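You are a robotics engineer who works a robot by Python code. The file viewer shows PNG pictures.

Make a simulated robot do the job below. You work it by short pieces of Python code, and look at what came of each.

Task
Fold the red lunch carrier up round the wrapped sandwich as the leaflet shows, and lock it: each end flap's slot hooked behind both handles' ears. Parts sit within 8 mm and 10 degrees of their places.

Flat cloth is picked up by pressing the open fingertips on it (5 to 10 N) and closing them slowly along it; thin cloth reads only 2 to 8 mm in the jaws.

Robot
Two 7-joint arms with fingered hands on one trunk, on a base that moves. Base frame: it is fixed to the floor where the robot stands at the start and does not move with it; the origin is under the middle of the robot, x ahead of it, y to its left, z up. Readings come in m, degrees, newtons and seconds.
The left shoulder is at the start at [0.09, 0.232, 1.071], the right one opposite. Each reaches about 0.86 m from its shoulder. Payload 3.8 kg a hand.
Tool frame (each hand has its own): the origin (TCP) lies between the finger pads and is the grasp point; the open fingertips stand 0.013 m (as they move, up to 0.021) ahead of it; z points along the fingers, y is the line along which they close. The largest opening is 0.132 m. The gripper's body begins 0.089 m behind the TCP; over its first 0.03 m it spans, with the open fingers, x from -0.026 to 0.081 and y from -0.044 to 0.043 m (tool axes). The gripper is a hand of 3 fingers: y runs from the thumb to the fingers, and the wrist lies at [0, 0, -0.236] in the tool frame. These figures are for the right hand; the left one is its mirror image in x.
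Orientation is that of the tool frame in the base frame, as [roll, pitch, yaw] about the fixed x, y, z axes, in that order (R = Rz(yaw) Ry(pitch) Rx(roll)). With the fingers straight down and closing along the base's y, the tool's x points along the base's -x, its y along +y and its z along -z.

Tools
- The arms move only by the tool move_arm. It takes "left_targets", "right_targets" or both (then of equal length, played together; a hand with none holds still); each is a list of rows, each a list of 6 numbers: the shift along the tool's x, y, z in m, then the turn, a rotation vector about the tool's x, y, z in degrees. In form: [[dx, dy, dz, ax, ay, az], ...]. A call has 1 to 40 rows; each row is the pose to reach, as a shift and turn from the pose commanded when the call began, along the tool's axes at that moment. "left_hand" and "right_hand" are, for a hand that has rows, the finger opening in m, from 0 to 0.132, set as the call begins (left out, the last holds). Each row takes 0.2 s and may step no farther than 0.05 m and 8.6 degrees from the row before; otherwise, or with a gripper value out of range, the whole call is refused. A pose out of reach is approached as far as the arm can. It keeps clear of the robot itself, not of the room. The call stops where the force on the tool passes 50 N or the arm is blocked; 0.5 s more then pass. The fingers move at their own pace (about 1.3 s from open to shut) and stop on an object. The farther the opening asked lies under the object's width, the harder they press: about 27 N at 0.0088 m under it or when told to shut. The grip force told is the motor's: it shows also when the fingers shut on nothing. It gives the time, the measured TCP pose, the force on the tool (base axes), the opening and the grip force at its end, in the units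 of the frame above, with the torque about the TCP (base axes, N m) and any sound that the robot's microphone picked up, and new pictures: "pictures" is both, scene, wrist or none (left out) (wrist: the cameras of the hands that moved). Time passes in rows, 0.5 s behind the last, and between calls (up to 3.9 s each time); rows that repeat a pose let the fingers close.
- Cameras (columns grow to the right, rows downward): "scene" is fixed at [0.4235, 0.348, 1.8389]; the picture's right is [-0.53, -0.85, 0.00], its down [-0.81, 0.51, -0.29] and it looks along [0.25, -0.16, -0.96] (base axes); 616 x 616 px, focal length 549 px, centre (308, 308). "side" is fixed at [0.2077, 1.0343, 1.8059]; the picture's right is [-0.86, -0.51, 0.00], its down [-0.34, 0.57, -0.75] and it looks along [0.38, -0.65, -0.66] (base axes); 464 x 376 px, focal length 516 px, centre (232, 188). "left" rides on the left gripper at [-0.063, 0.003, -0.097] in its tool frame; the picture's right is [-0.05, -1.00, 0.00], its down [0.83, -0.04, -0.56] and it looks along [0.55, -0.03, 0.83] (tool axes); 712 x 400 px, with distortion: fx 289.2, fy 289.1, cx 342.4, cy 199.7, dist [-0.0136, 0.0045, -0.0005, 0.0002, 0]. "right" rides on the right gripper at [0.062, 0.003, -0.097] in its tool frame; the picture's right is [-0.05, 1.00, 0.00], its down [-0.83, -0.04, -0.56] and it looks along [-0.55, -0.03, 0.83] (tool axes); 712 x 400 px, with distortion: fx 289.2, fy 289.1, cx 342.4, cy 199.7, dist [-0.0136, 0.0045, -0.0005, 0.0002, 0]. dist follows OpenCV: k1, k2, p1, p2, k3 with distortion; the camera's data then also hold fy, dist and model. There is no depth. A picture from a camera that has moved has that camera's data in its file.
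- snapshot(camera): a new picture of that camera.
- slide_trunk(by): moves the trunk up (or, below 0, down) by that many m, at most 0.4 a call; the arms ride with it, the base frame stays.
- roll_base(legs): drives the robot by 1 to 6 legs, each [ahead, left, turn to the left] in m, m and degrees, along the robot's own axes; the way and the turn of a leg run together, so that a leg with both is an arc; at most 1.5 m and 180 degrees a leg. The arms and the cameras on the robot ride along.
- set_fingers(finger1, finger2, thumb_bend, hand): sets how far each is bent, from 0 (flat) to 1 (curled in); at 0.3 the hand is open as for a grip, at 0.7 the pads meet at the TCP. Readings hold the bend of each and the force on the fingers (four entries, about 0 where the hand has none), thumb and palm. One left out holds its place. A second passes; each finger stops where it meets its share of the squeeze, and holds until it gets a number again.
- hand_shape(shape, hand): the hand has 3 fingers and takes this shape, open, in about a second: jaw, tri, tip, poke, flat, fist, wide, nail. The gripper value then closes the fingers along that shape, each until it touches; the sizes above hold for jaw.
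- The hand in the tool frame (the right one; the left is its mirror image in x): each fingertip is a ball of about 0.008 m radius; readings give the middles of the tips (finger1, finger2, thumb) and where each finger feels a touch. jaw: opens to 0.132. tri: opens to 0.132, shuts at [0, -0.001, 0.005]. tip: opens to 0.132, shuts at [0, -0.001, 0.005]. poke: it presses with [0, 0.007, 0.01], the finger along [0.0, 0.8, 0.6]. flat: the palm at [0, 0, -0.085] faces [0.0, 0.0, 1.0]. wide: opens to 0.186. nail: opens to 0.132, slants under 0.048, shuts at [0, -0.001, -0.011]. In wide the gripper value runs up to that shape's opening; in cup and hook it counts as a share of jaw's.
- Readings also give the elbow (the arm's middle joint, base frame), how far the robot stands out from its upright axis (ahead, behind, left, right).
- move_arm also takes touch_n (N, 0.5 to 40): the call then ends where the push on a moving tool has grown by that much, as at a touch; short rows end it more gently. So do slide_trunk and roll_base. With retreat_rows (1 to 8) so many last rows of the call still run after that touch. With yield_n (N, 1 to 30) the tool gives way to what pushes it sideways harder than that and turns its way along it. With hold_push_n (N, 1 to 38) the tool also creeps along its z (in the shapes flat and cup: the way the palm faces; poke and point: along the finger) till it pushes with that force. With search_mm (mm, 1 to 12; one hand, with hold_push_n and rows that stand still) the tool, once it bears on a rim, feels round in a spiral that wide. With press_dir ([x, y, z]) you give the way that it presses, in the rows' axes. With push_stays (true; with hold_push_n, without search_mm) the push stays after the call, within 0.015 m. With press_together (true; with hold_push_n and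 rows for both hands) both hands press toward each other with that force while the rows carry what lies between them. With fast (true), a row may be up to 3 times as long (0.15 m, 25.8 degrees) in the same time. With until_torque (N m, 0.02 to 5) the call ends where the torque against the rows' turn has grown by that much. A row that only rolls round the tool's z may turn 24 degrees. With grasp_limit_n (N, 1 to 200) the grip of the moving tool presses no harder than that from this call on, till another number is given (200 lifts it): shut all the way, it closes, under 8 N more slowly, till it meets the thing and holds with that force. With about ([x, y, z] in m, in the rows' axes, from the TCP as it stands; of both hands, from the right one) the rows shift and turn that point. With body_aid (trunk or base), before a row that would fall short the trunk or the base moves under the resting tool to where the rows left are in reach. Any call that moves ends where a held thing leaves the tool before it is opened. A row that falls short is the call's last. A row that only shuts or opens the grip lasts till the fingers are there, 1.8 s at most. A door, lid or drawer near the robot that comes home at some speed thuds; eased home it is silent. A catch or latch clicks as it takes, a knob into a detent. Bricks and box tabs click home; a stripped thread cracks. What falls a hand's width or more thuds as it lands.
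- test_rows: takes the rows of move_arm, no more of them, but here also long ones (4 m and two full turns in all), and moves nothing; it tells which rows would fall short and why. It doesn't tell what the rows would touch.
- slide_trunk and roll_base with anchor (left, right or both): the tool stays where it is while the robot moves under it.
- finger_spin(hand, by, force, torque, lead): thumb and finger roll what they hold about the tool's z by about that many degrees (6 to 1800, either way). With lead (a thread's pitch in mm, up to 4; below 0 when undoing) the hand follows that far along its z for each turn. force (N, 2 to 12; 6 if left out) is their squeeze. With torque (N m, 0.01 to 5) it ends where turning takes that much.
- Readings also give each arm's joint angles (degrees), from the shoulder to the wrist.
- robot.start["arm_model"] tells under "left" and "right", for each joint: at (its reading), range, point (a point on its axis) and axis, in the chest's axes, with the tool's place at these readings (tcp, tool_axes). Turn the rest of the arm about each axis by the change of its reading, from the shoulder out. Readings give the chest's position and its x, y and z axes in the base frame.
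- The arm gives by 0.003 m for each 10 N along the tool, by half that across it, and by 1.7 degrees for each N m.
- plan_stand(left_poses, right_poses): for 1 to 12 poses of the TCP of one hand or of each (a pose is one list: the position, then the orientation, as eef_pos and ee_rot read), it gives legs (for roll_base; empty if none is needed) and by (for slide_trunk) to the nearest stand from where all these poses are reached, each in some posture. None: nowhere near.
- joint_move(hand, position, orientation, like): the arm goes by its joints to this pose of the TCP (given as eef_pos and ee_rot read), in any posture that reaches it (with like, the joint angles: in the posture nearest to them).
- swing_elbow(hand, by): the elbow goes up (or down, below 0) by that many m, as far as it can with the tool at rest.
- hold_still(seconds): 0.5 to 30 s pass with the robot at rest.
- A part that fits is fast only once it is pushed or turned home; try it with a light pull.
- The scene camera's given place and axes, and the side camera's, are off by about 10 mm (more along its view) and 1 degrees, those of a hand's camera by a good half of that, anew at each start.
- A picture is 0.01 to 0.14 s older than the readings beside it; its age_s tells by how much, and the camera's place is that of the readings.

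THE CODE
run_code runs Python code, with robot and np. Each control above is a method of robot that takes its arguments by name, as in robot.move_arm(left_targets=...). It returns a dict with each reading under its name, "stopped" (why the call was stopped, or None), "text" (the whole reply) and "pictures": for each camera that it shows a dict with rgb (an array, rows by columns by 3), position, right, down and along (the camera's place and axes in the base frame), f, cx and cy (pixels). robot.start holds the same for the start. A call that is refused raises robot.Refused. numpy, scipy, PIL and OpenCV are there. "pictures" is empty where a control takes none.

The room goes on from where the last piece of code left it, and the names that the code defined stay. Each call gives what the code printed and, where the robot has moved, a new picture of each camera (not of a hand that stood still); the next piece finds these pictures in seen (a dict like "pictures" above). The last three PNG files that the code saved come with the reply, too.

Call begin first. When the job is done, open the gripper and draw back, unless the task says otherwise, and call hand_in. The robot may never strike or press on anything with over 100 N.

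Request:
begin()

```text
The code runs in /workdir/runs/start0.
time_s: 0.0
left_eef_pos: [0.3278, 0.2922, 1.0998]
left_ee_rot: [-180.0, 0.0, 179.9]
left_ft_force: [0.7, -0.1, -0.1]
left_moment: [-0.05, 0.02, -0.02]
left_finger_gap: 0.1321
left_finger_force: 0.0
left_shape: jaw
left_bend: [0.3, 0.3, 0.3]
left_finger forces: [0.0, 0.0, 0.0, 0.0, 0.0, 0.1]
left_fingertips: [[-0.0125, 0.0739, 0.0045], [0.013, 0.074, 0.0048], [-0.0006, -0.0749, 0.0037]]
left_joint angles: [144.8, 99.6, -67.9, 120.1, -47.8, 115.2, -26.8]
left_elbow: [0.1893, 0.5156, 1.1909]
right_eef_pos: [0.3652, -0.0677, 1.0387]
right_ee_rot: [179.9, 0.0, 179.9]
right_ft_force: [0.0, -0.7, 0.7]
right_moment: [0.0, 0.0, 0.0]
right_finger_gap: 0.1317
right_finger_force: 0.0
right_shape: jaw
right_bend: [0.3, 0.3, 0.3]
right_finger forces: [0.1, 0.1, 0.0, 0.0, 0.0, 0.1]
right_fingertips: [[0.0116, 0.0739, 0.005], [-0.0117, 0.074, 0.005], [0.0, -0.0753, 0.0041]]
right_joint angles: [122.6, 49.9, -44.9, 115.1, 116.0, -114.7, 11.3]
right_elbow: [0.3906, -0.333, 1.1379]
trunk travel left (down, up): [-0.356, 0.126]
robot x, y, heading: [-0.0005, -0.0, 0.0]
stands out: [0.459, 0.28, 0.582, 0.403]
chest position: [0.0456, -0.0001, 1.055]
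chest axes: [[0.8782, 0.0, -0.4783], [0.0, 1.0, 0.0], [0.4783, 0.0, 0.8782]]
at 0 s; pictures: scene, right, left, side
```

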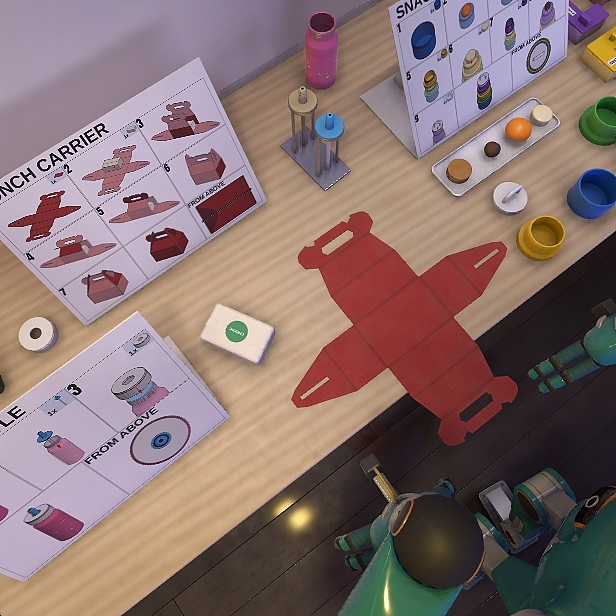

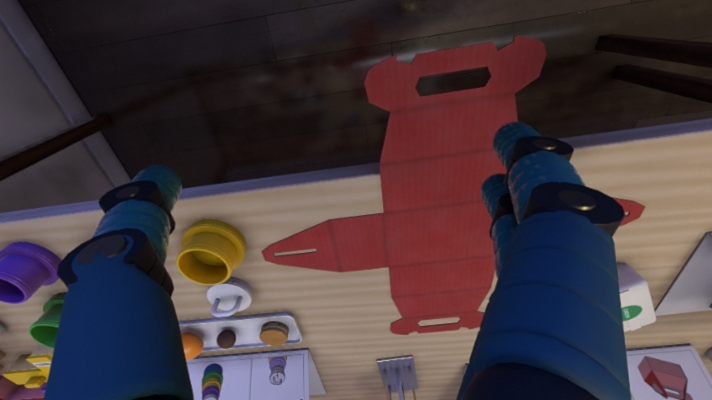

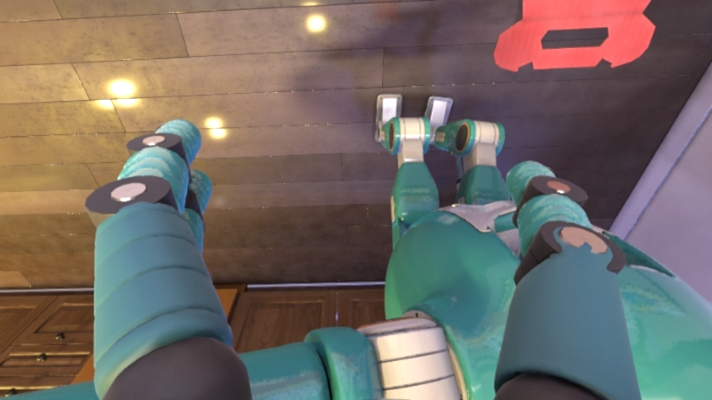

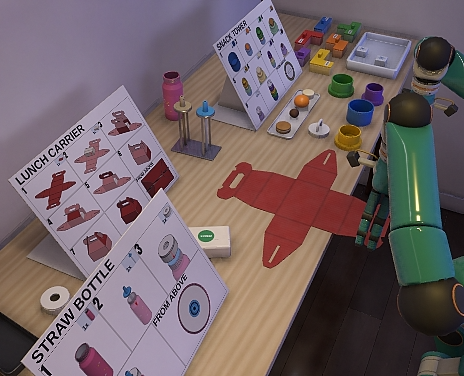

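```python
from PIL import Image
import cv2, os, json
print(robot.start.keys())
print(os.getcwd(), os.listdir('.'))
P=robot.start['pictures']
for k,v in P.items():
    print(k,{a:(b if a!='rgb' else b.shape) for a,b in v.items()})
def crop(img,box,s,name):
    im=Image.fromarray(img).crop(box); im=im.resize((int(im.width*s),int(im.height*s)),Image.LANCZOS); im.save(name)
crop(P['scene']['rgb'],(0,50,280,330),4,'a.png')
crop(P['side']['rgb'],(0,80,190,280),5,'b.png')
crop(P['scene']['rgb'],(190,190,540,460),3.5,'c.png')
print(json.dumps(robot.start['arm_model'],default=str))
```

```text
dict_keys(['stopped', 'text', 'time_s', 'left_eef_pos', 'left_ee_rot', 'left_ft_force', 'left_moment', 'left_finger_gap', 'left_finger_force', 'left_shape', 'left_bend', 'left_finger forces', 'left_fingertips', 'left_joint angles', 'left_elbow', 'right_eef_pos', 'right_ee_rot', 'right_ft_force', 'right_moment', 'right_finger_gap', 'right_finger_force', 'right_shape', 'right_bend', 'right_finger forces', 'right_fingertips', 'right_joint angles', 'right_elbow', 'trunk travel left (down, up)', 'robot x, y, heading', 'stands out', 'chest position', 'chest axes', 'pictures', 'arm_model'])
/workdir/runs/start0 ['now.json', '.link', '.new', '.mark', '.shown', 'printed.txt', 'pics']
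scene {'position': array([0.4235, 0.348 , 1.8389]), 'right': array([-0.5337, -0.8457,  0.    ]), 'down': array([-0.8086,  0.5103, -0.2928]), 'along': array([ 0.2476, -0.1562, -0.9562]), 'f': 549.3, 'cx': 308.0, 'cy': 308.0, 'age_s': 0.023, 'rgb': (616, 616, 3)}
right {'position': array([ 0.3036, -0.0665,  1.1358]), 'right': array([0.0557, 0.9984, 0.0025]), 'down': array([ 0.8313, -0.0477,  0.5538]), 'along': array([ 0.5531, -0.0288, -0.8326]), 'f': 289.2, 'cx': 342.4, 'cy': 199.7, 'fy': 289.1, 'dist': array([-0.0136,  0.0045, -0.0005,  0.0002,  0.    ]), 'model': 'radial', 'age_s': 0.036, 'rgb': (400, 712, 3)}
left {'position': array([0.3914, 0.2944, 1.1968]), 'right': array([ 0.0517, -0.9987,  0.0014]), 'down': array([-0.8323, -0.0423,  0.5528]), 'along': array([-0.552 , -0.0296, -0.8333]), 'f': 289.2, 'cx': 342.4, 'cy': 199.7, 'fy': 289.1, 'dist': array([-0.0136,  0.0045, -0.0005,  0.0002,  0.    ]), 'model': 'radial', 'age_s': 0.023, 'rgb': (400, 712, 3)}
side {'position': array([0.2077, 1.0343, 1.8059]), 'right': array([-0.8594, -0.5113,  0.    ]), 'down': array([-0.3373,  0.5668, -0.7516]), 'along': array([ 0.3843, -0.646 , -0.6596]), 'f': 516.5, 'cx': 232.0, 'cy': 188.0, 'age_s': 0.042, 'rgb': (376, 464, 3)}
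{"left": {"at": [144.83, 99.6, -67.87, 120.14, -47.79, 115.16, -26.8], "range": [[-66.0, 170.0], [-23.0, 147.0], [-147.0, 147.0], [2.0, 144.0], [-164.0, 164.0], [-115.0, 115.0], [-172.0, 172.0]], "point": [[0.02, 0.1739, 0.0], [0.0318, 0.232, 0.0354], [0.0391, 0.3205, 0.0737], [0.0628, 0.515, 0.1894], [0.0826, 0.4555, 0.2669], [0.1135, 0.292, 0.3821], [0.1399, 0.292, 0.3339]], "axis": [[0.0, -0.9553, -0.2955], [-0.8175, -0.1702, 0.5502], [-0.0761, -0.915, -0.3961], [0.9723, 0.0199, -0.2328], [-0.1529, 0.8079, -0.5692], [0.7841, 0.4497, 0.4277], [-0.4794, 0.0013, 0.8776]], "slides": [false, false, false, false, false, false, false], "tcp": [0.2268, 0.2917, 0.1747], "tool_axes": [[-0.8776, 0.0013, -0.4794], [0.0018, 1.0, -0.0005], [0.4794, -0.0013, -0.8776]]}, "right": {"at": [122.64, 49.94, -44.93, 115.14, 115.95, -114.68, 11.33], "range": [[-66.0, 170.0], [-23.0, 147.0], [-147.0, 147.0], [2.0, 144.0], [-164.0, 164.0], [-115.0, 115.0], [-172.0, 172.0]], "point": [[0.02, -0.1739, 0.0], [0.0372, -0.2336, 0.03], [0.1057, -0.2707, 0.0874], [0.2637, -0.3332, 0.2388], [0.2481, -0.2485, 0.289], [0.1762, -0.0682, 0.3462], [0.2025, -0.0682, 0.2979]], "axis": [[0.0, -0.9553, 0.2955], [0.5394, -0.2488, -0.8044], [0.7082, -0.3828, 0.5933], [-0.7035, -0.4541, 0.5467], [-0.3553, 0.8909, 0.2829], [0.8613, 0.1945, 0.4694], [0.4783, 0.0009, -0.8782]], "slides": [false, false, false, false, false, false, false], "tcp": [0.2892, -0.068, 0.1387], "tool_axes": [[-0.8782, 0.0019, -0.4783], [0.0013, 1.0, 0.0017], [0.4783, 0.0009, -0.8782]]}}
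at 0 s; pictures: a.png, b.png, c.png
```

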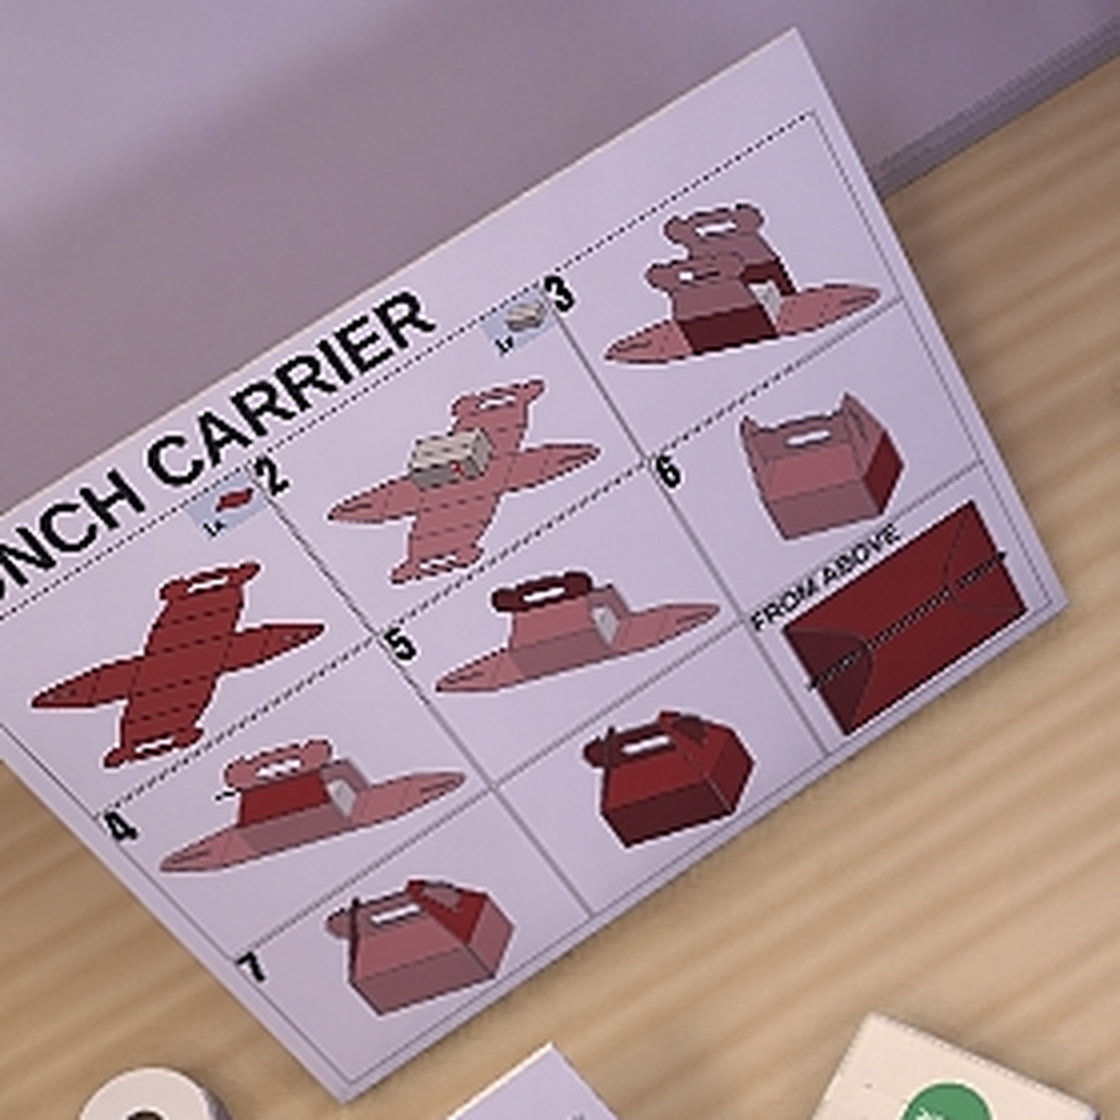

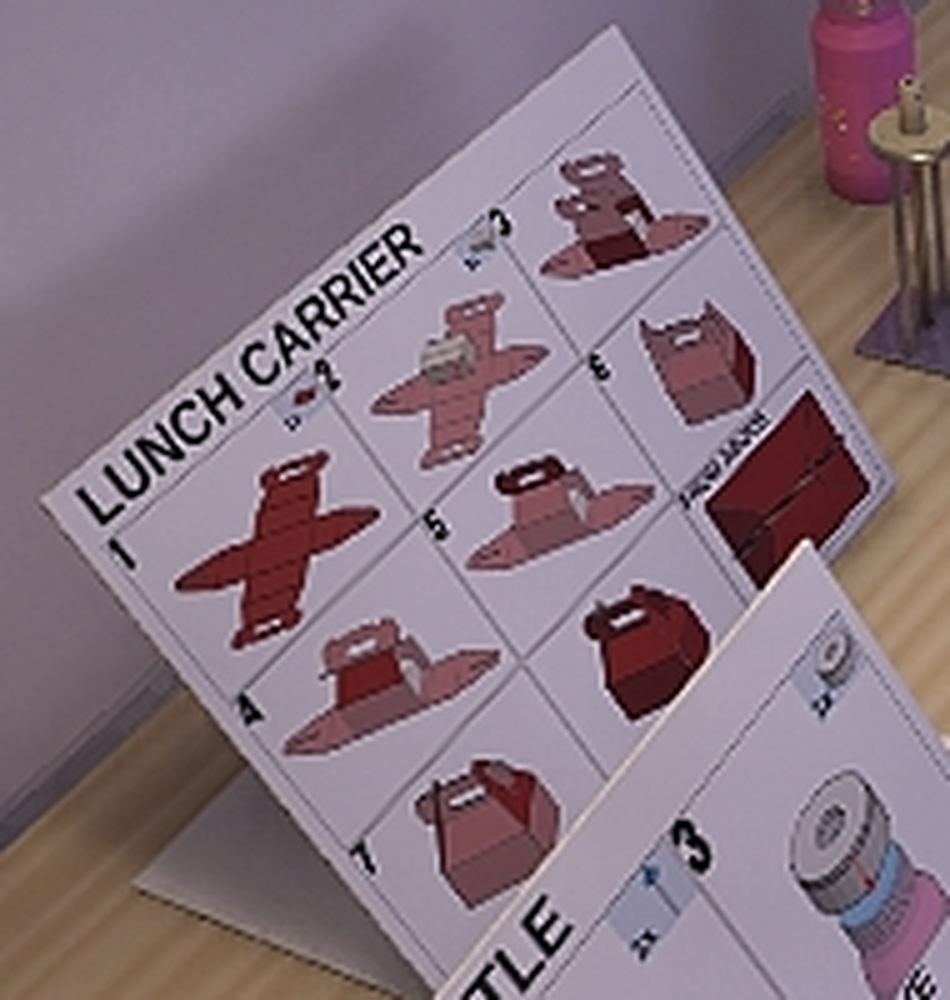

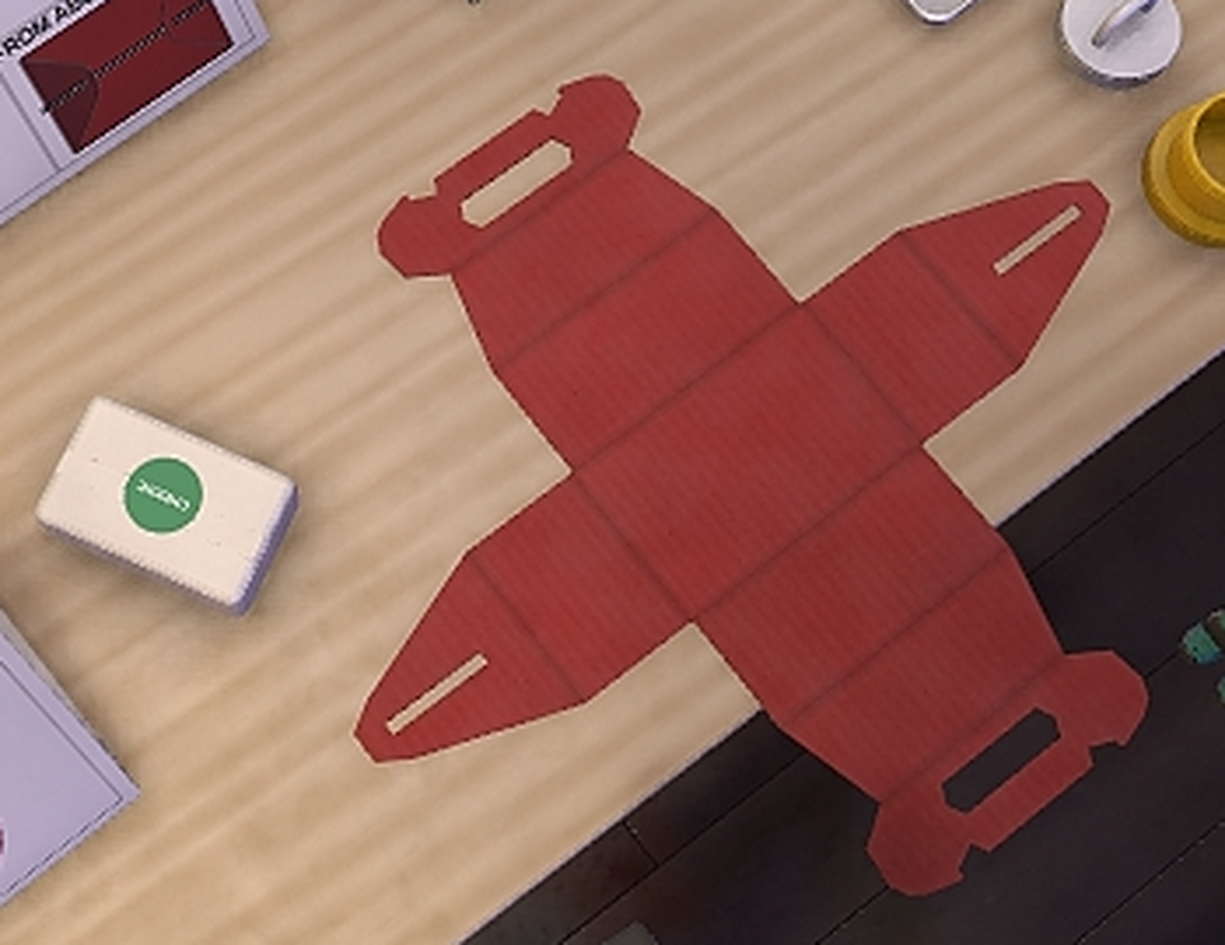

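```python
from scipy.spatial.transform import Rotation as Rot
np.set_printoptions(precision=4,suppress=True,linewidth=160)
def ray(c,u,v):
    if 'dist' in c and c['dist'] is not None:
        K=np.array([[c['f'],0,c['cx']],[0,c.get('fy',c['f']),c['cy']],[0,0,1]])
        x,y=cv2.undistortPoints(np.array([[[u,v]]],float),K,np.array(c['dist']))[0,0]
    else:
        x=(u-c['cx'])/c['f']; y=(v-c['cy'])/c['f']
    d=np.array(c['along'])+x*np.array(c['right'])+y*np.array(c['down'])
    return np.array(c['position']),d/np.linalg.norm(d)
def onz(c,u,v,z):
    o,d=ray(c,u,v); return o+d*(z-o[2])/d[2]
def proj(c,p):
    p=np.atleast_2d(p)-np.array(c['position'])
    z=p@np.array(c['along']); x=p@np.array(c['right'])/z; y=p@np.array(c['down'])/z
    if 'dist' in c:
        k1,k2,p1,p2,k3=c['dist']; r2=x*x+y*y; f=1+k1*r2+k2*r2*r2
        x,y=x*f+2*p1*x*y+p2*(r2+2*x*x), y*f+p1*(r2+2*y*y)+2*p2*x*y
    return np.stack([c['cx']+c['f']*x,c['cy']+c.get('fy',c['f'])*y],1)
def tri(obs):
    A=np.zeros((3,3));b=np.zeros(3);R=[]
    for c,u,v in obs:
        o,d=ray(c,u,v);M=np.eye(3)-np.outer(d,d);A+=M;b+=M@o;R.append((o,M))
    p=np.linalg.solve(A,b); return p,[float(np.linalg.norm(M@(p-o))) for o,M in R]
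P0=P
crop(P['side']['rgb'],(180,130,400,290),5,'a.png')
crop(P['right']['rgb'],(240,20,660,350),3,'b.png')
```

```text
at 0 s; pictures: a.png, b.png
```

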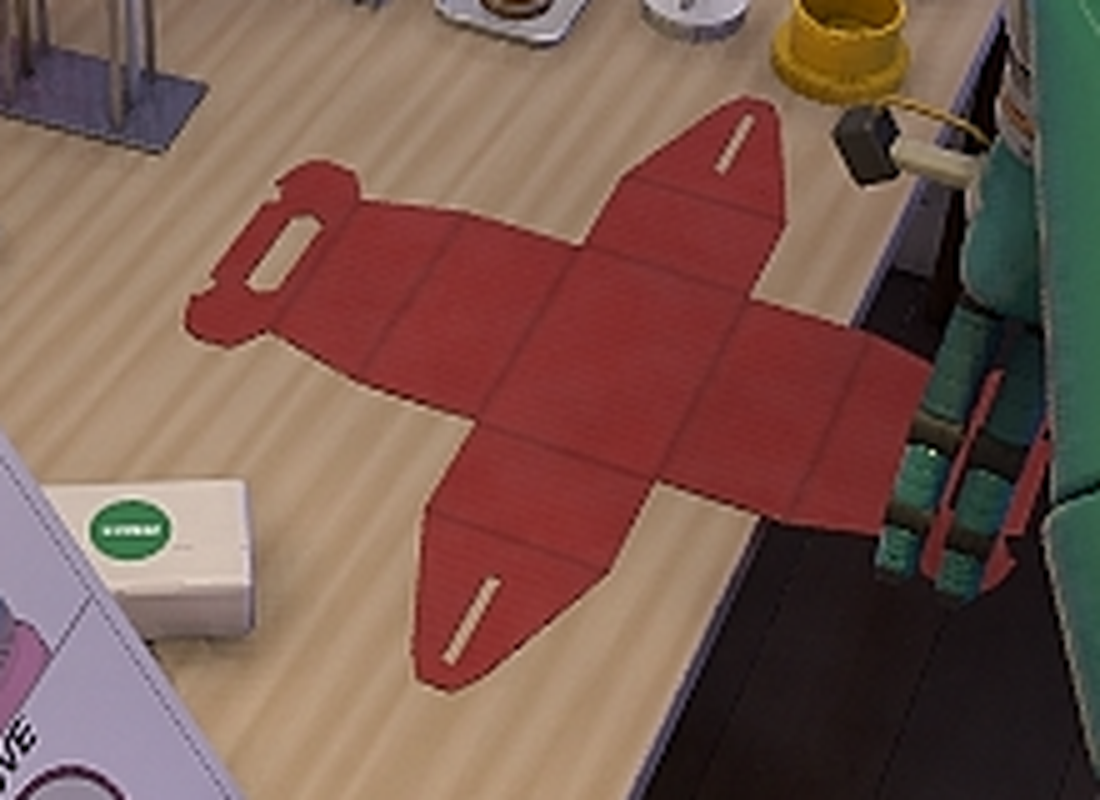

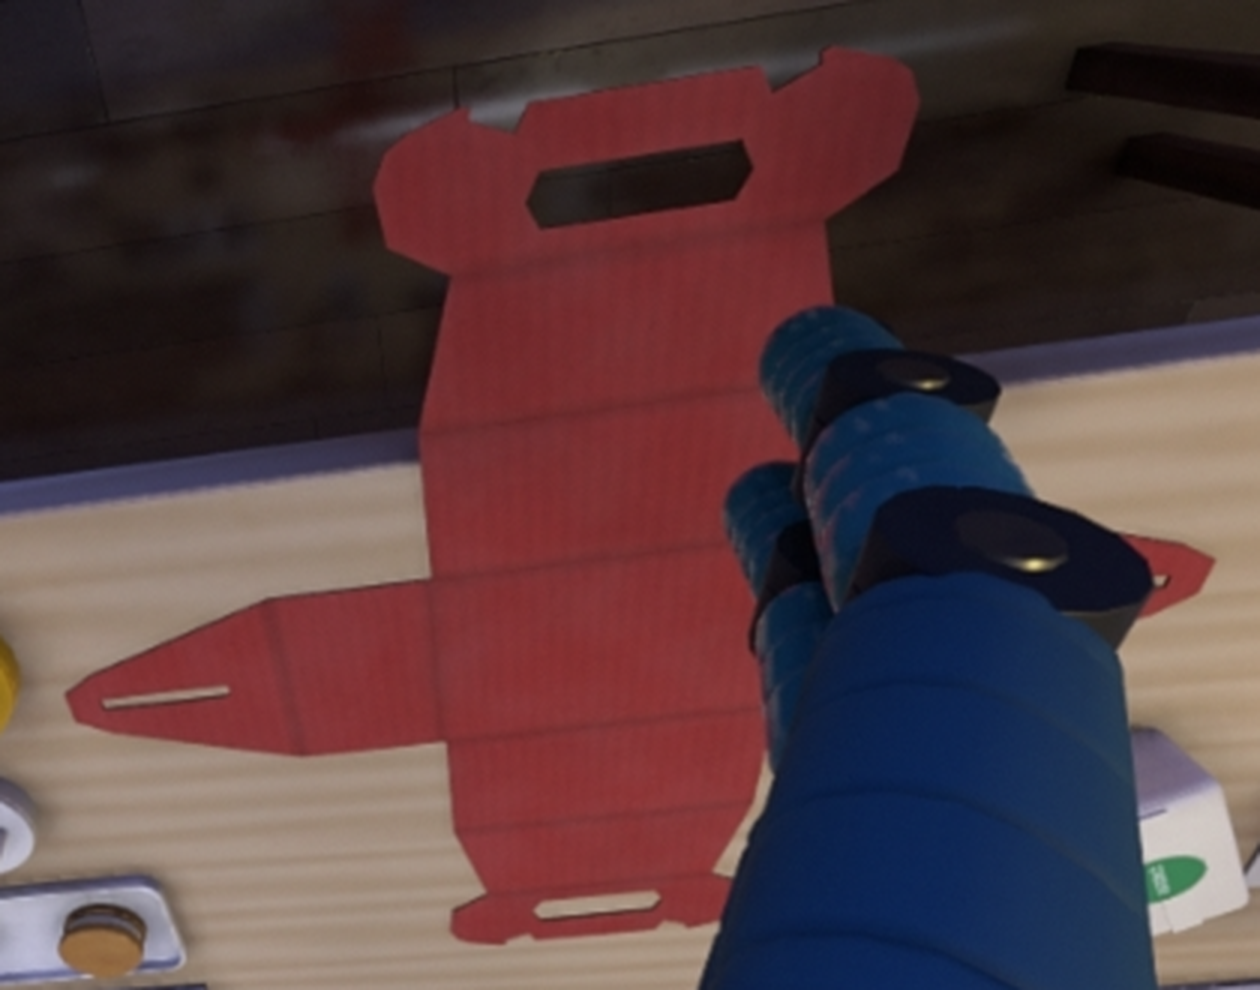

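```python
S=lambda u,v:(P0['scene'],190+u/3.5-.5,190+v/3.5-.5)
D=lambda u,v:(P0['side'],180+u/5-.5,130+v/5-.5)
Rr=lambda u,v:(P0['right'],240+u/3-.5,20+v/3-.5)
pts={'base far right':[S(801,302),D(583,245),Rr(444,741)],
'base near right':[S(922,445),D(750,297),Rr(430,578)],
'base far left':[S(572,470),D(477,420)],
'base near left':[S(694,622),D(657,483)],
'Rend far':[S(900,232),D(622,178),Rr(302,756)],
'Rend near':[S(1021,368),D(787,220),Rr(268,600)],
'Rslot out':[S(1078,210),D(749,117),Rr(104,705)],
'Rslot in':[S(998,269),D(720,172),Rr(229,691)],
'near wall R':[S(1012,547),D(872,333),Rr(420,432)],
'near roof R':[S(1063,655),Rr(450,276)],
'near roof L':[S(880,802),Rr(826,218)],
'far roof R':[S(629,149),D(360,200),Rr(487,893)],
'far roof L':[S(452,275),D(272,331),Rr(713,872)],
}
for k,v in pts.items():
    p,e=tri(v); print(k,p,np.round(e,4))
```

```text
base far right [ 0.6202 -0.0233  0.8512] [0.0031 0.007  0.0093]
base near right [ 0.5203 -0.0308  0.853 ] [0.0021 0.0065 0.007 ]
base far left [0.6094 0.134  0.8566] [0.002 0.002]
base near left [0.5087 0.1255 0.8544] [0.0027 0.0027]
Rend far [ 0.6264 -0.0921  0.8506] [0.0047 0.0074 0.0092]
Rend near [ 0.5262 -0.0988  0.8567] [0.0033 0.0071 0.0085]
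Rslot out [ 0.5841 -0.1809  0.8539] [0.0055 0.0072 0.0097]
Rslot in [ 0.5784 -0.1224  0.8545] [0.0049 0.0066 0.0095]
near wall R [ 0.4507 -0.0357  0.8566] [0.0025 0.0059 0.0056]
near roof R [ 0.39   -0.0253  0.8565] [0.0005 0.0005]
near roof L [0.3801 0.0962 0.8482] [0.0001 0.0001]
far roof R [0.7488 0.0045 0.8477] [0.0039 0.0092 0.0106]
far roof L [0.7363 0.1284 0.848 ] [0.0026 0.0079 0.0098]
at 0 s; pictures: none, as the robot has not moved
```

```python
def rect(c,z,xr,yr,res=0.0005,name=None,grid=0.05):
    # top view: up = +x, left = +y
    xs=np.arange(xr[1],xr[0],-res); ys=np.arange(yr[1],yr[0],-res)
    X,Y=np.meshgrid(xs,ys,indexing='ij')
    uv=proj(c,np.stack([X.ravel(),Y.ravel(),np.full(X.size,z)],1)).astype(np.float32)
    im=cv2.remap(c['rgb'],uv[:,0].reshape(X.shape),uv[:,1].reshape(X.shape),cv2.INTER_CUBIC)
    im=np.ascontiguousarray(im)
    if grid:
        ov=im.copy()
        for x in np.arange(np.ceil(xr[0]/grid)*grid,xr[1],grid):
            r=int(round((xr[1]-x)/res)); cv2.line(ov,(0,r),(im.shape[1],r),(255,255,255),1); cv2.putText(im,'%.2f'%x,(2,r-2),0,0.45,(255,255,0),1)
        for y in np.arange(np.ceil(yr[0]/grid)*grid,yr[1],grid):
            r=int(round((yr[1]-y)/res)); cv2.line(ov,(r,0),(r,im.shape[0]),(255,255,255),1); cv2.putText(im,'%.2f'%y,(r+2,12),0,0.45,(255,255,0),1)
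        im=cv2.addWeighted(im,0.75,ov,0.25,0)
    if name: Image.fromarray(im).save(name)
    return im
rect(P0['scene'],0.852,(0.3,0.85),(-0.28,0.45),name='a.png');
rect(P0['right'],0.852,(0.3,0.85),(-0.28,0.45),name='b.png');
```

```text
at 0 s; pictures: a.png, b.png
```

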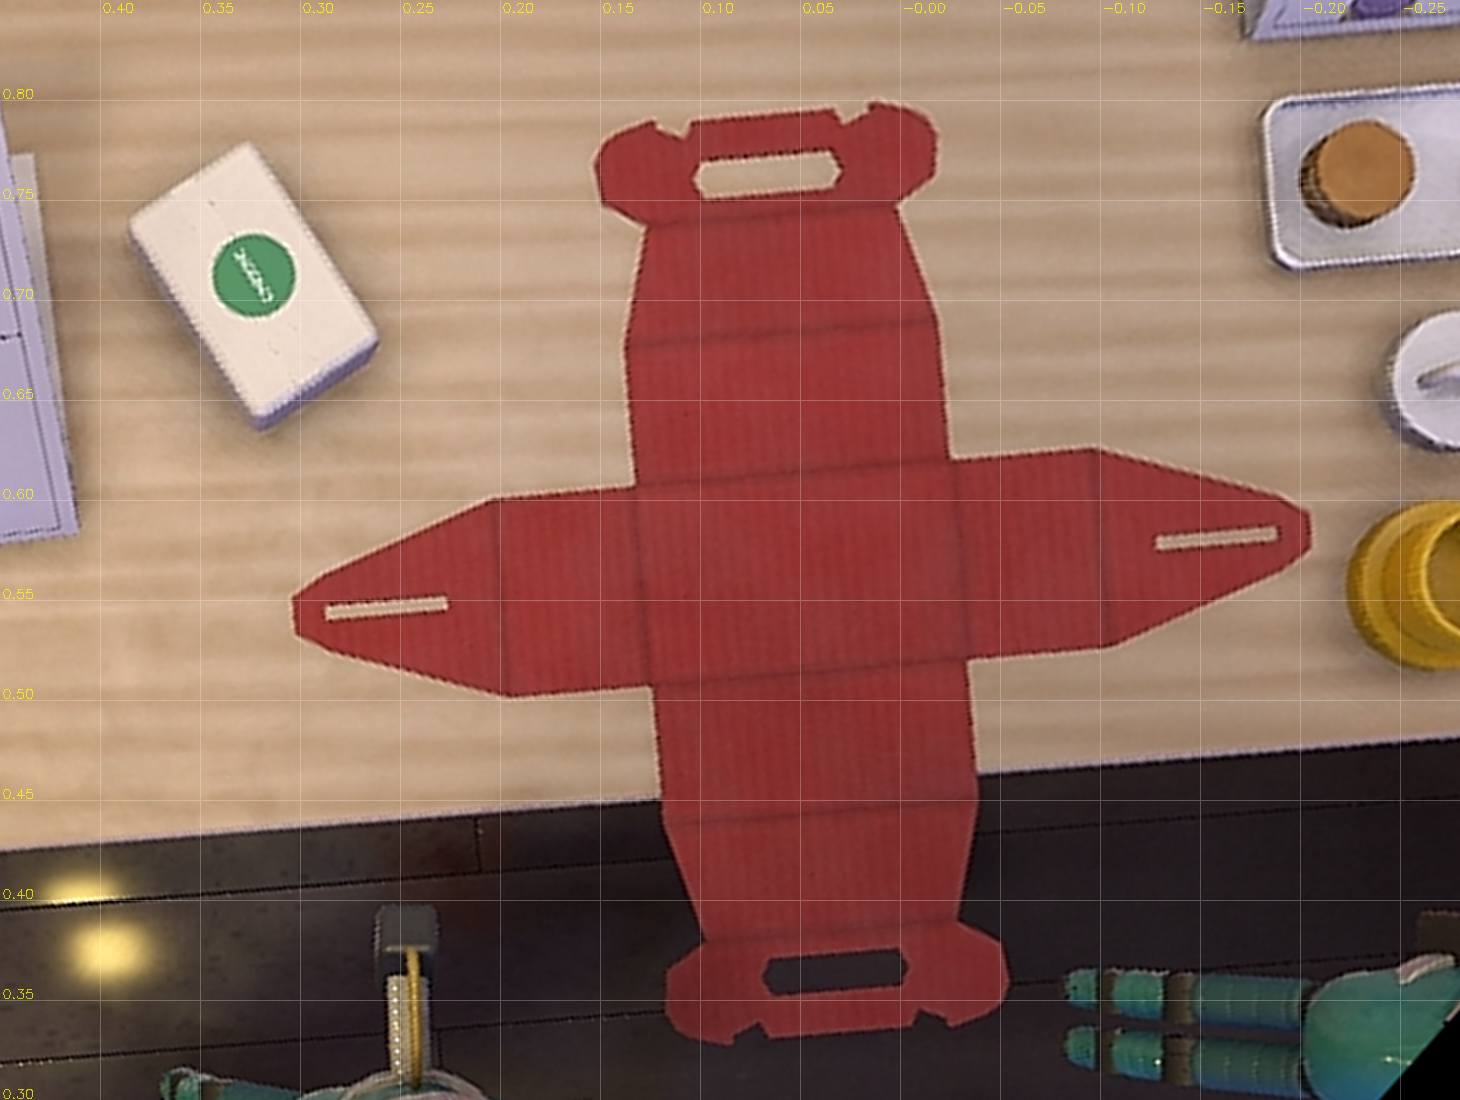

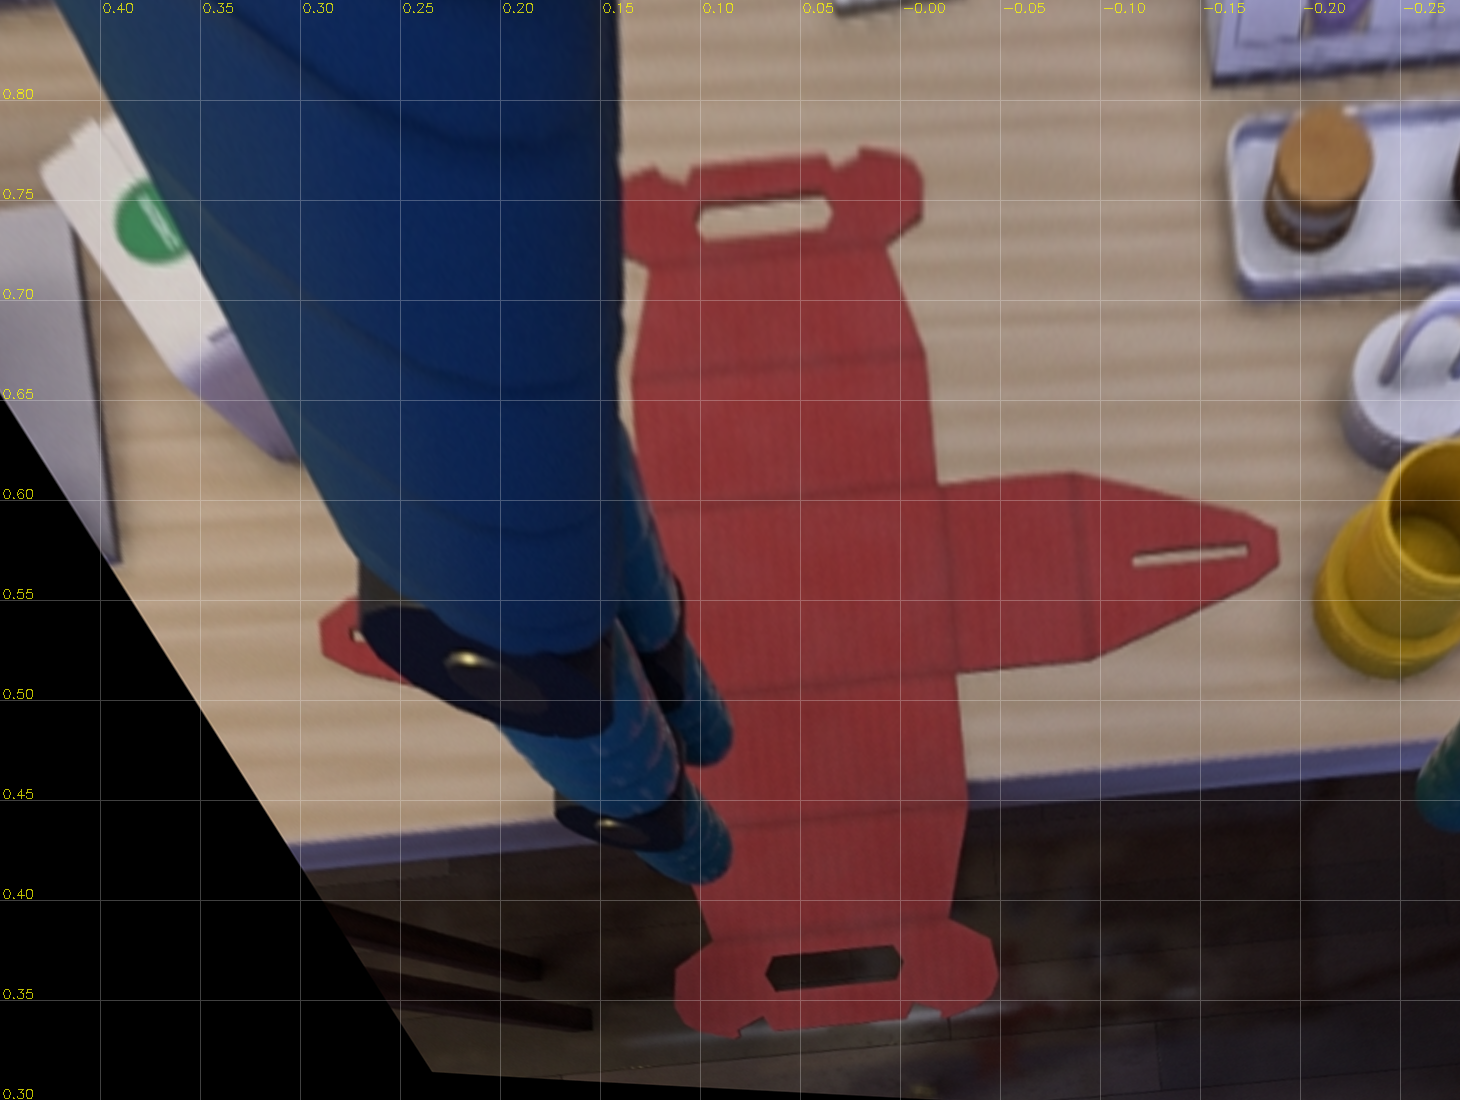

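```python
last=robot.start
def Rm(rpy): return Rot.from_euler('xyz',rpy,degrees=True).as_matrix()
def rpy(R): return Rot.from_matrix(R).as_euler('xyz',degrees=True)
def meas(h,r=None):
    r=r or last
    return np.array(r[h+'_eef_pos'],float),Rm(r[h+'_ee_rot'])
cmd={h:meas(h) for h in ('left','right')}
def frame(z,y):
    z=np.array(z,float);z/=np.linalg.norm(z);y=np.array(y,float);y-=z*(y@z);y/=np.linalg.norm(y)
    return np.stack([np.cross(y,z),y,z],1)
def rot(ax,deg):
    ax=np.array(ax,float);return Rot.from_rotvec(ax/np.linalg.norm(ax)*np.radians(deg)).as_matrix()
def interp(a,b,n):
    rv=Rot.from_matrix(a[1].T@b[1]).as_rotvec()
    return [(a[0]+(b[0]-a[0])*t,a[1]@Rot.from_rotvec(rv*t).as_matrix()) for t in np.arange(1,n+1)/n]
def nsteps(a,b,step,ang):
    return max(1,int(np.ceil(max(np.linalg.norm(b[0]-a[0])/step,np.degrees(Rot.from_matrix(a[1].T@b[1]).magnitude())/ang)-1e-9)))
def torows(h,poses):
    p0,R0=cmd[h]
    return [list(map(float,np.r_[R0.T@(p-p0),np.degrees(Rot.from_matrix(R0.T@R).as_rotvec())])) for p,R in poses]
def show(r,hs=('left','right')):
    if r.get('stopped'): print('STOPPED:',r['stopped'])
    for h in hs:
        print(' t%.0f'%r['time_s'],h,'p',r[h+'_eef_pos'],'rpy',r[h+'_ee_rot'],'F',r[h+'_ft_force'],'gap',r[h+'_finger_gap'],'gf',r[h+'_finger_force'],'ff',r[h+'_finger forces'],'q',np.round(r[h+'_joint angles']).astype(int))
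    for l in r['text'].split('\n'):
        if any(w in l.lower() for w in ('sound','click','thud','short','heard','touch')): print('  >>',l)
def upd(r,hs=(),quiet=False):
    global last
    last=r
    for h in hs: cmd[h]=meas(h,r)
    if not quiet: show(r,hs or ('left','right'))
    return r
def go(left=None,right=None,step=0.03,ang=7,hold=0,quiet=False,**kw):
    """left/right: pose or list of way poses (equal count if both)"""
    global last
    W={h:(w if isinstance(w,list) else [w]) for h,w in (('left',left),('right',right)) if w is not None}
    W={h:[(np.array(p,float),np.array(cmd[h][1] if R is None else R)) for p,R in w] for h,w in W.items()}
    seq={h:[] for h in W}; cur={h:cmd[h] for h in W}
    for i in range(len(next(iter(W.values())))):
        n=max(nsteps(cur[h],W[h][i],step,ang) for h in W)
        for h in W: seq[h]+=interp(cur[h],W[h][i],n); cur[h]=W[h][i]
    for h in W: seq[h]+=[cur[h]]*hold
    N=len(next(iter(seq.values())))
    for s in range(0,N,40):
        r=robot.move_arm(**{h+'_targets':torows(h,seq[h][s:s+40]) for h in W},**kw); last=r
        bad=bool(r['stopped'])
        for h in W:
            t=seq[h][s:s+40][-1]; m=meas(h,r)
            e=np.linalg.norm(t[0]-m[0]); ea=np.degrees(Rot.from_matrix(t[1].T@m[1]).magnitude())
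            if bad or e>0.006 or ea>3 or 'hold_push_n' in kw or 'yield_n' in kw:
                cmd[h]=m
                if not bad and not('hold_push_n' in kw): print('  off by',h,round(e,4),round(ea,1))
            else: cmd[h]=t
        if bad: break
    if not quiet or bad: show(r,list(W))
    return r
def test(h,*poses):
    r=robot.test_rows(**{h+'_targets':torows(h,[(np.array(p,float),R) for p,R in poses])}); print(r['text'] if isinstance(r,dict) else r)
def snap(c):
    r=robot.snapshot(camera=c); return r['pictures'][c]
# leaflet corners
sc=P0['scene'];sd=P0['side']
for n,a,b in [('TR',(795/4,50+28/4),(612/5,80+26/5)),('BR',(1069/4,50+605/4),(897/5,80+495/5)),('bottle TR',(138,312),(806/5,80+540/5)),('sandw',(190+163/3.5,190+495/3.5),(180+130/5,130+530/5))]:
    print(n,tri([(sc,*a),(sd,*b)]))
for uv in [(86,325),(230,417),(24,583),(165,336),(320,190),(350,172),(415,158),(540,250)]: print(uv,onz(sc,*uv,0.835))
print(robot.plan_stand.__doc__)
```

```text
TR (array([1.0639, 0.1533, 1.1141]), [0.0023461568456286798, 0.002346156845628774])
BR (array([0.9173, 0.135 , 0.843 ]), [0.0016380007817030707, 0.0016380007817030928])
bottle TR (array([0.7323, 0.431 , 1.1148]), [0.0012839910912853594, 0.0012839910912852298])
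sandw (array([0.7009, 0.3247, 0.8942]), [0.001899085912926666, 0.0018990859129267813])
(86, 325) [0.8793 0.5574 0.835 ]
(230, 417) [0.5848 0.4125 0.835 ]
(24, 583) [0.5316 0.8364 0.835 ]
(165, 336) [0.7805 0.441  0.835 ]
(320, 190) [0.8839 0.0285 0.835 ]
(350, 172) [ 0.8858 -0.0464  0.835 ]
(415, 158) [ 0.841  -0.1793  0.835 ]
(540, 250) [ 0.5402 -0.2675  0.835 ]
None
at 0 s; pictures: none, as the robot has not moved
```

```python
from scipy.optimize import least_squares
AM=robot.start['arm_model']
def fk(h,q,chest=None):
    m=AM[h]; R=np.eye(3); t=np.zeros(3); pts=[]
    for i in range(7):
        p=np.array(m['point'][i]); pts.append(R@p+t)
        Ri=rot(m['axis'][i],q[i]-m['at'][i]); t=t+R@(p-Ri@p); R=R@Ri
    cp,cR=chest or (np.array(last['chest position']),np.array(last['chest axes']).T)
    return cp+cR@(R@np.array(m['tcp'])+t), cR@R@np.array(m['tool_axes']).T, np.array([cp+cR@p for p in pts])
for h in ('left','right'):
    p,R,pts=fk(h,last[h+'_joint angles']); print(p,rpy(R));print(pts)
def ik(h,p,R,q0=None,chest=None):
    rg=np.array(AM[h]['range']); q0=np.clip(np.array(q0 if q0 is not None else last[h+'_joint angles'],float),rg[:,0]+1,rg[:,1]-1)
    def f(q):
        a,b,_=fk(h,q,chest); return np.r_[(a-p)*1000,np.degrees(Rot.from_matrix(R.T@b).as_rotvec())*3,(q-q0)*0.003]
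    s=least_squares(f,q0,bounds=(rg[:,0],rg[:,1])); return s.x,np.linalg.norm(s.fun[:6])
Rl=rot([0,1,0],-25)@Rm([180,0,0])
pl=np.array([0.70,0.22,1.06])
test('left',([0.45,0.25,1.10],Rm([180,0,90])),([0.5,0.25,1.10],Rm([180,0,0])),(pl,Rl))
test('left',([0.45,0.25,1.10],Rm([180,0,-90])),([0.5,0.25,1.10],Rm([180,0,0])),(pl,Rl))
print(ik('left',np.array([0.45,0.25,1.10]),Rm([180,0,90])),ik('left',np.array([0.45,0.25,1.10]),Rm([180,0,-90])))
```

```text
[0.3284 0.2918 1.0998] [-179.9475    0.0066  179.9726]
[[0.0632 0.1738 1.0454]
 [0.0905 0.2319 1.0709]
 [0.1152 0.3204 1.101 ]
 [0.1914 0.5149 1.1912]
 [0.2459 0.4555 1.2498]
 [0.3284 0.2921 1.3362]
 [0.3285 0.2921 1.2812]]
[ 0.3658 -0.068   1.0384] [179.9456  -0.0955 179.9415]
[[ 0.0632 -0.174   1.0454]
 [ 0.0926 -0.2337  1.0635]
 [ 0.1803 -0.2708  1.0811]
 [ 0.3915 -0.3332  1.1384]
 [ 0.4019 -0.2485  1.1899]
 [ 0.3662 -0.0682  1.2747]
 [ 0.3661 -0.0682  1.2197]]
left hand would fall short: row 2, 3 (row 2: joint 6, 7 at its end (1 is at the shoulder); short by 0.025 m and 44.0 degrees; another posture of the arm reaches the last pose; with body_aid the robot looks for a place from which the rows are in reach)
left fingertips at the last pose, as now bent (base frame): [[0.692, 0.146, 1.051], [0.714, 0.146, 1.061], [0.702, 0.295, 1.057]]
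left hand would fall short: row 2, 3 (row 2: joint 6, 7 at its end (1 is at the shoulder); short by 0.009 m and 46.0 degrees; another posture of the arm reaches the last pose; with body_aid the robot looks for a place from which the rows are in reach)
left fingertips at the last pose, as now bent (base frame): [[0.692, 0.146, 1.051], [0.714, 0.146, 1.061], [0.702, 0.295, 1.057]]
(array([ 136.5245,   80.5166,  -66.952 ,   99.0118,  -61.7427,  115.    , -122.8668]), np.float64(0.0004037715254756372)) (array([148.4545,  82.1242, -83.4429,  99.2469, -58.6006, 109.3233,  53.6413]), np.float64(0.00028946518428403517))
at 0 s; pictures: scene, side
```

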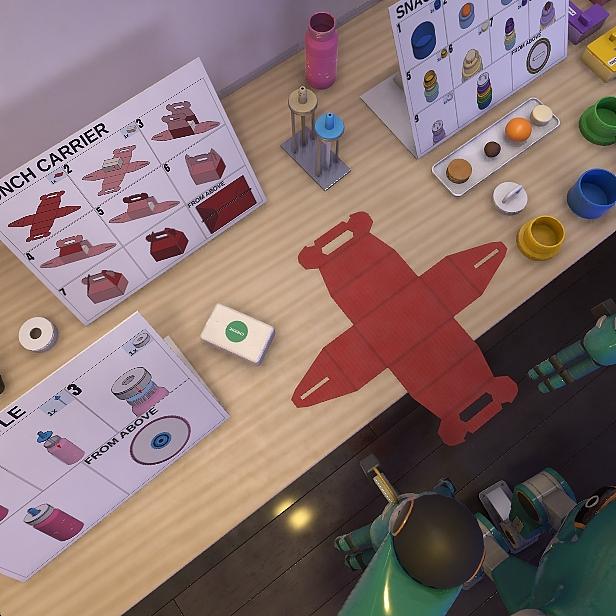

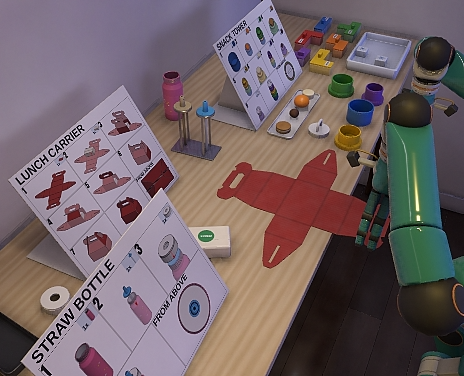

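```python
p,R,pts=fk('left',last['right_joint angles']); print(p,rpy(R))
Rl=rot([0,1,0],-25)@Rm([180,0,0])
q,e=ik('left',np.array([0.48,0.25,1.15]),Rl,q0=[122,50,-45,100,116,-100,11]);print(q,e,fk('left',q)[2])
try:
    r=robot.joint_move(hand='left',position=[0.48,0.25,1.15],orientation=list(rpy(Rl)),like=list(map(float,q))); upd(r,['left'])
except robot.Refused as ex: print(ex)
```

```text
[0.3657 0.0678 1.0384] [179.9481   0.0852   0.0629]
[ 126.8061   80.2892  -42.7963  107.3403   99.6392 -115.      -30.7928] 0.00016021769354244164 [[0.0632 0.1738 1.0454]
 [0.0924 0.2332 1.0649]
 [0.1473 0.3079 1.0926]
 [0.2883 0.465  1.1777]
 [0.3311 0.4076 1.247 ]
 [0.3801 0.25   1.3642]
 [0.4033 0.2499 1.3144]]
 t7 left p [0.48, 0.2499, 1.1498] rpy [-179.6, -25.0, -0.2] F [-0.3, 0.4, 0.4] gap 0.1321 gf 0.1 ff [0.0, 0.1, 0.1, 0.0, 0.0, 0.0] q [ 128   81  -44  107  100 -114  -31]
at 7 s; pictures: scene, left, side
```

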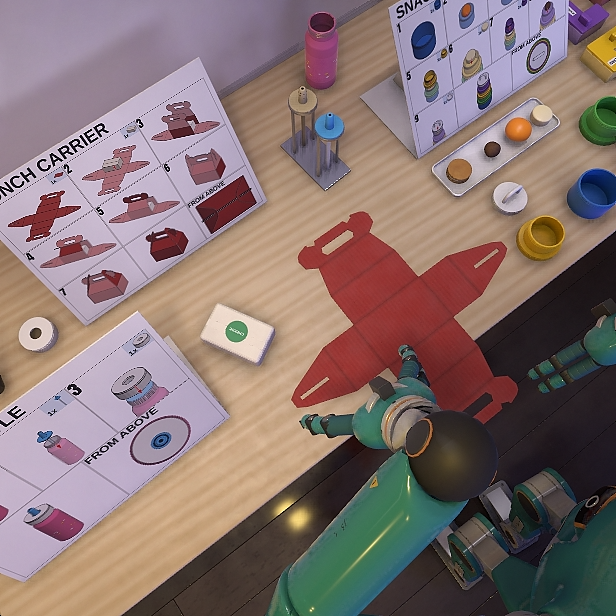

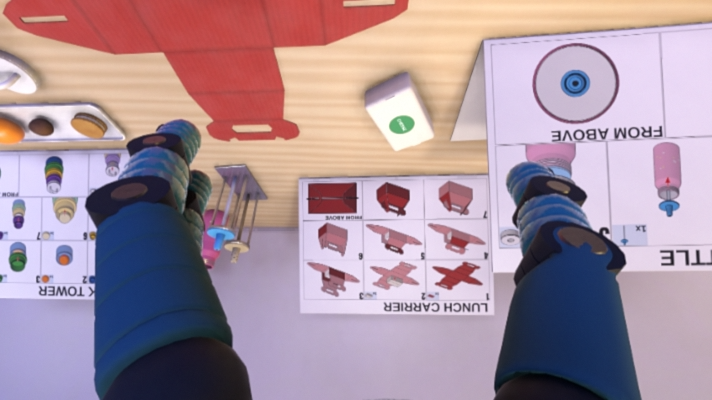

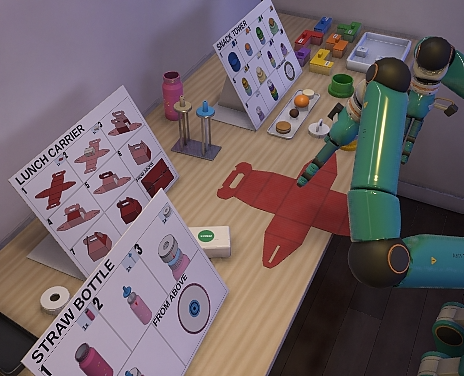

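```python
Rl=rot([0,0,1],12)@rot([0,1,0],-33)@Rm([180,0,0])
pl=np.array([0.79,0.28,1.06])
q,e=ik('left',pl,Rl);print(q,e);print(fk('left',q)[2])
test('left',(pl,Rl))
```

```text
[127.6886  49.047  -66.0097  39.2965  71.0581 -82.1357 -60.3618] 0.0010571815410924219
[[0.0631 0.1738 1.0455]
 [0.0923 0.2331 1.0653]
 [0.1795 0.2671 1.0897]
 [0.3916 0.3188 1.1539]
 [0.4857 0.3167 1.1865]
 [0.6641 0.2533 1.2582]
 [0.6933 0.2594 1.2121]]
every row is in reach
left fingertips at the last pose, as now bent (base frame): [[0.798, 0.206, 1.05], [0.818, 0.21, 1.063], [0.776, 0.353, 1.056]]
at 7 s; pictures: scene, side
```

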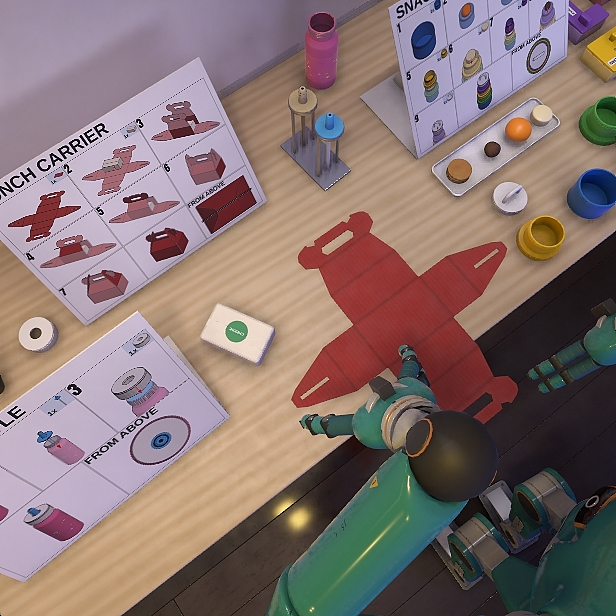

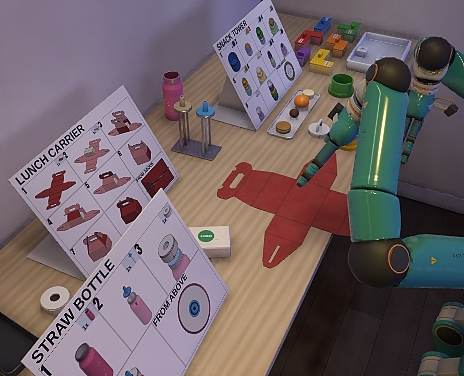

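```python
views=[snap('left')]
go(left=[([0.65,0.24,1.12],Rl),(pl,Rl)])
c=snap('left');views.append(c)
im=np.ascontiguousarray(c['rgb'][::-1,::-1]); crop(im,(150,0,560,330),3.5,'a.png')
```

```text
t10 left p [0.7905, 0.2797, 1.0588] rpy [179.8, -32.8, 12.1] F [-0.3, -0.4, -0.5] gap 0.1321 gf 0.1 ff [0.0, 0.0, 0.1, 0.0, 0.0, 0.0] q [128  49 -68  39  73 -82 -60]
at 10 s; pictures: scene, left, side, a.png
```

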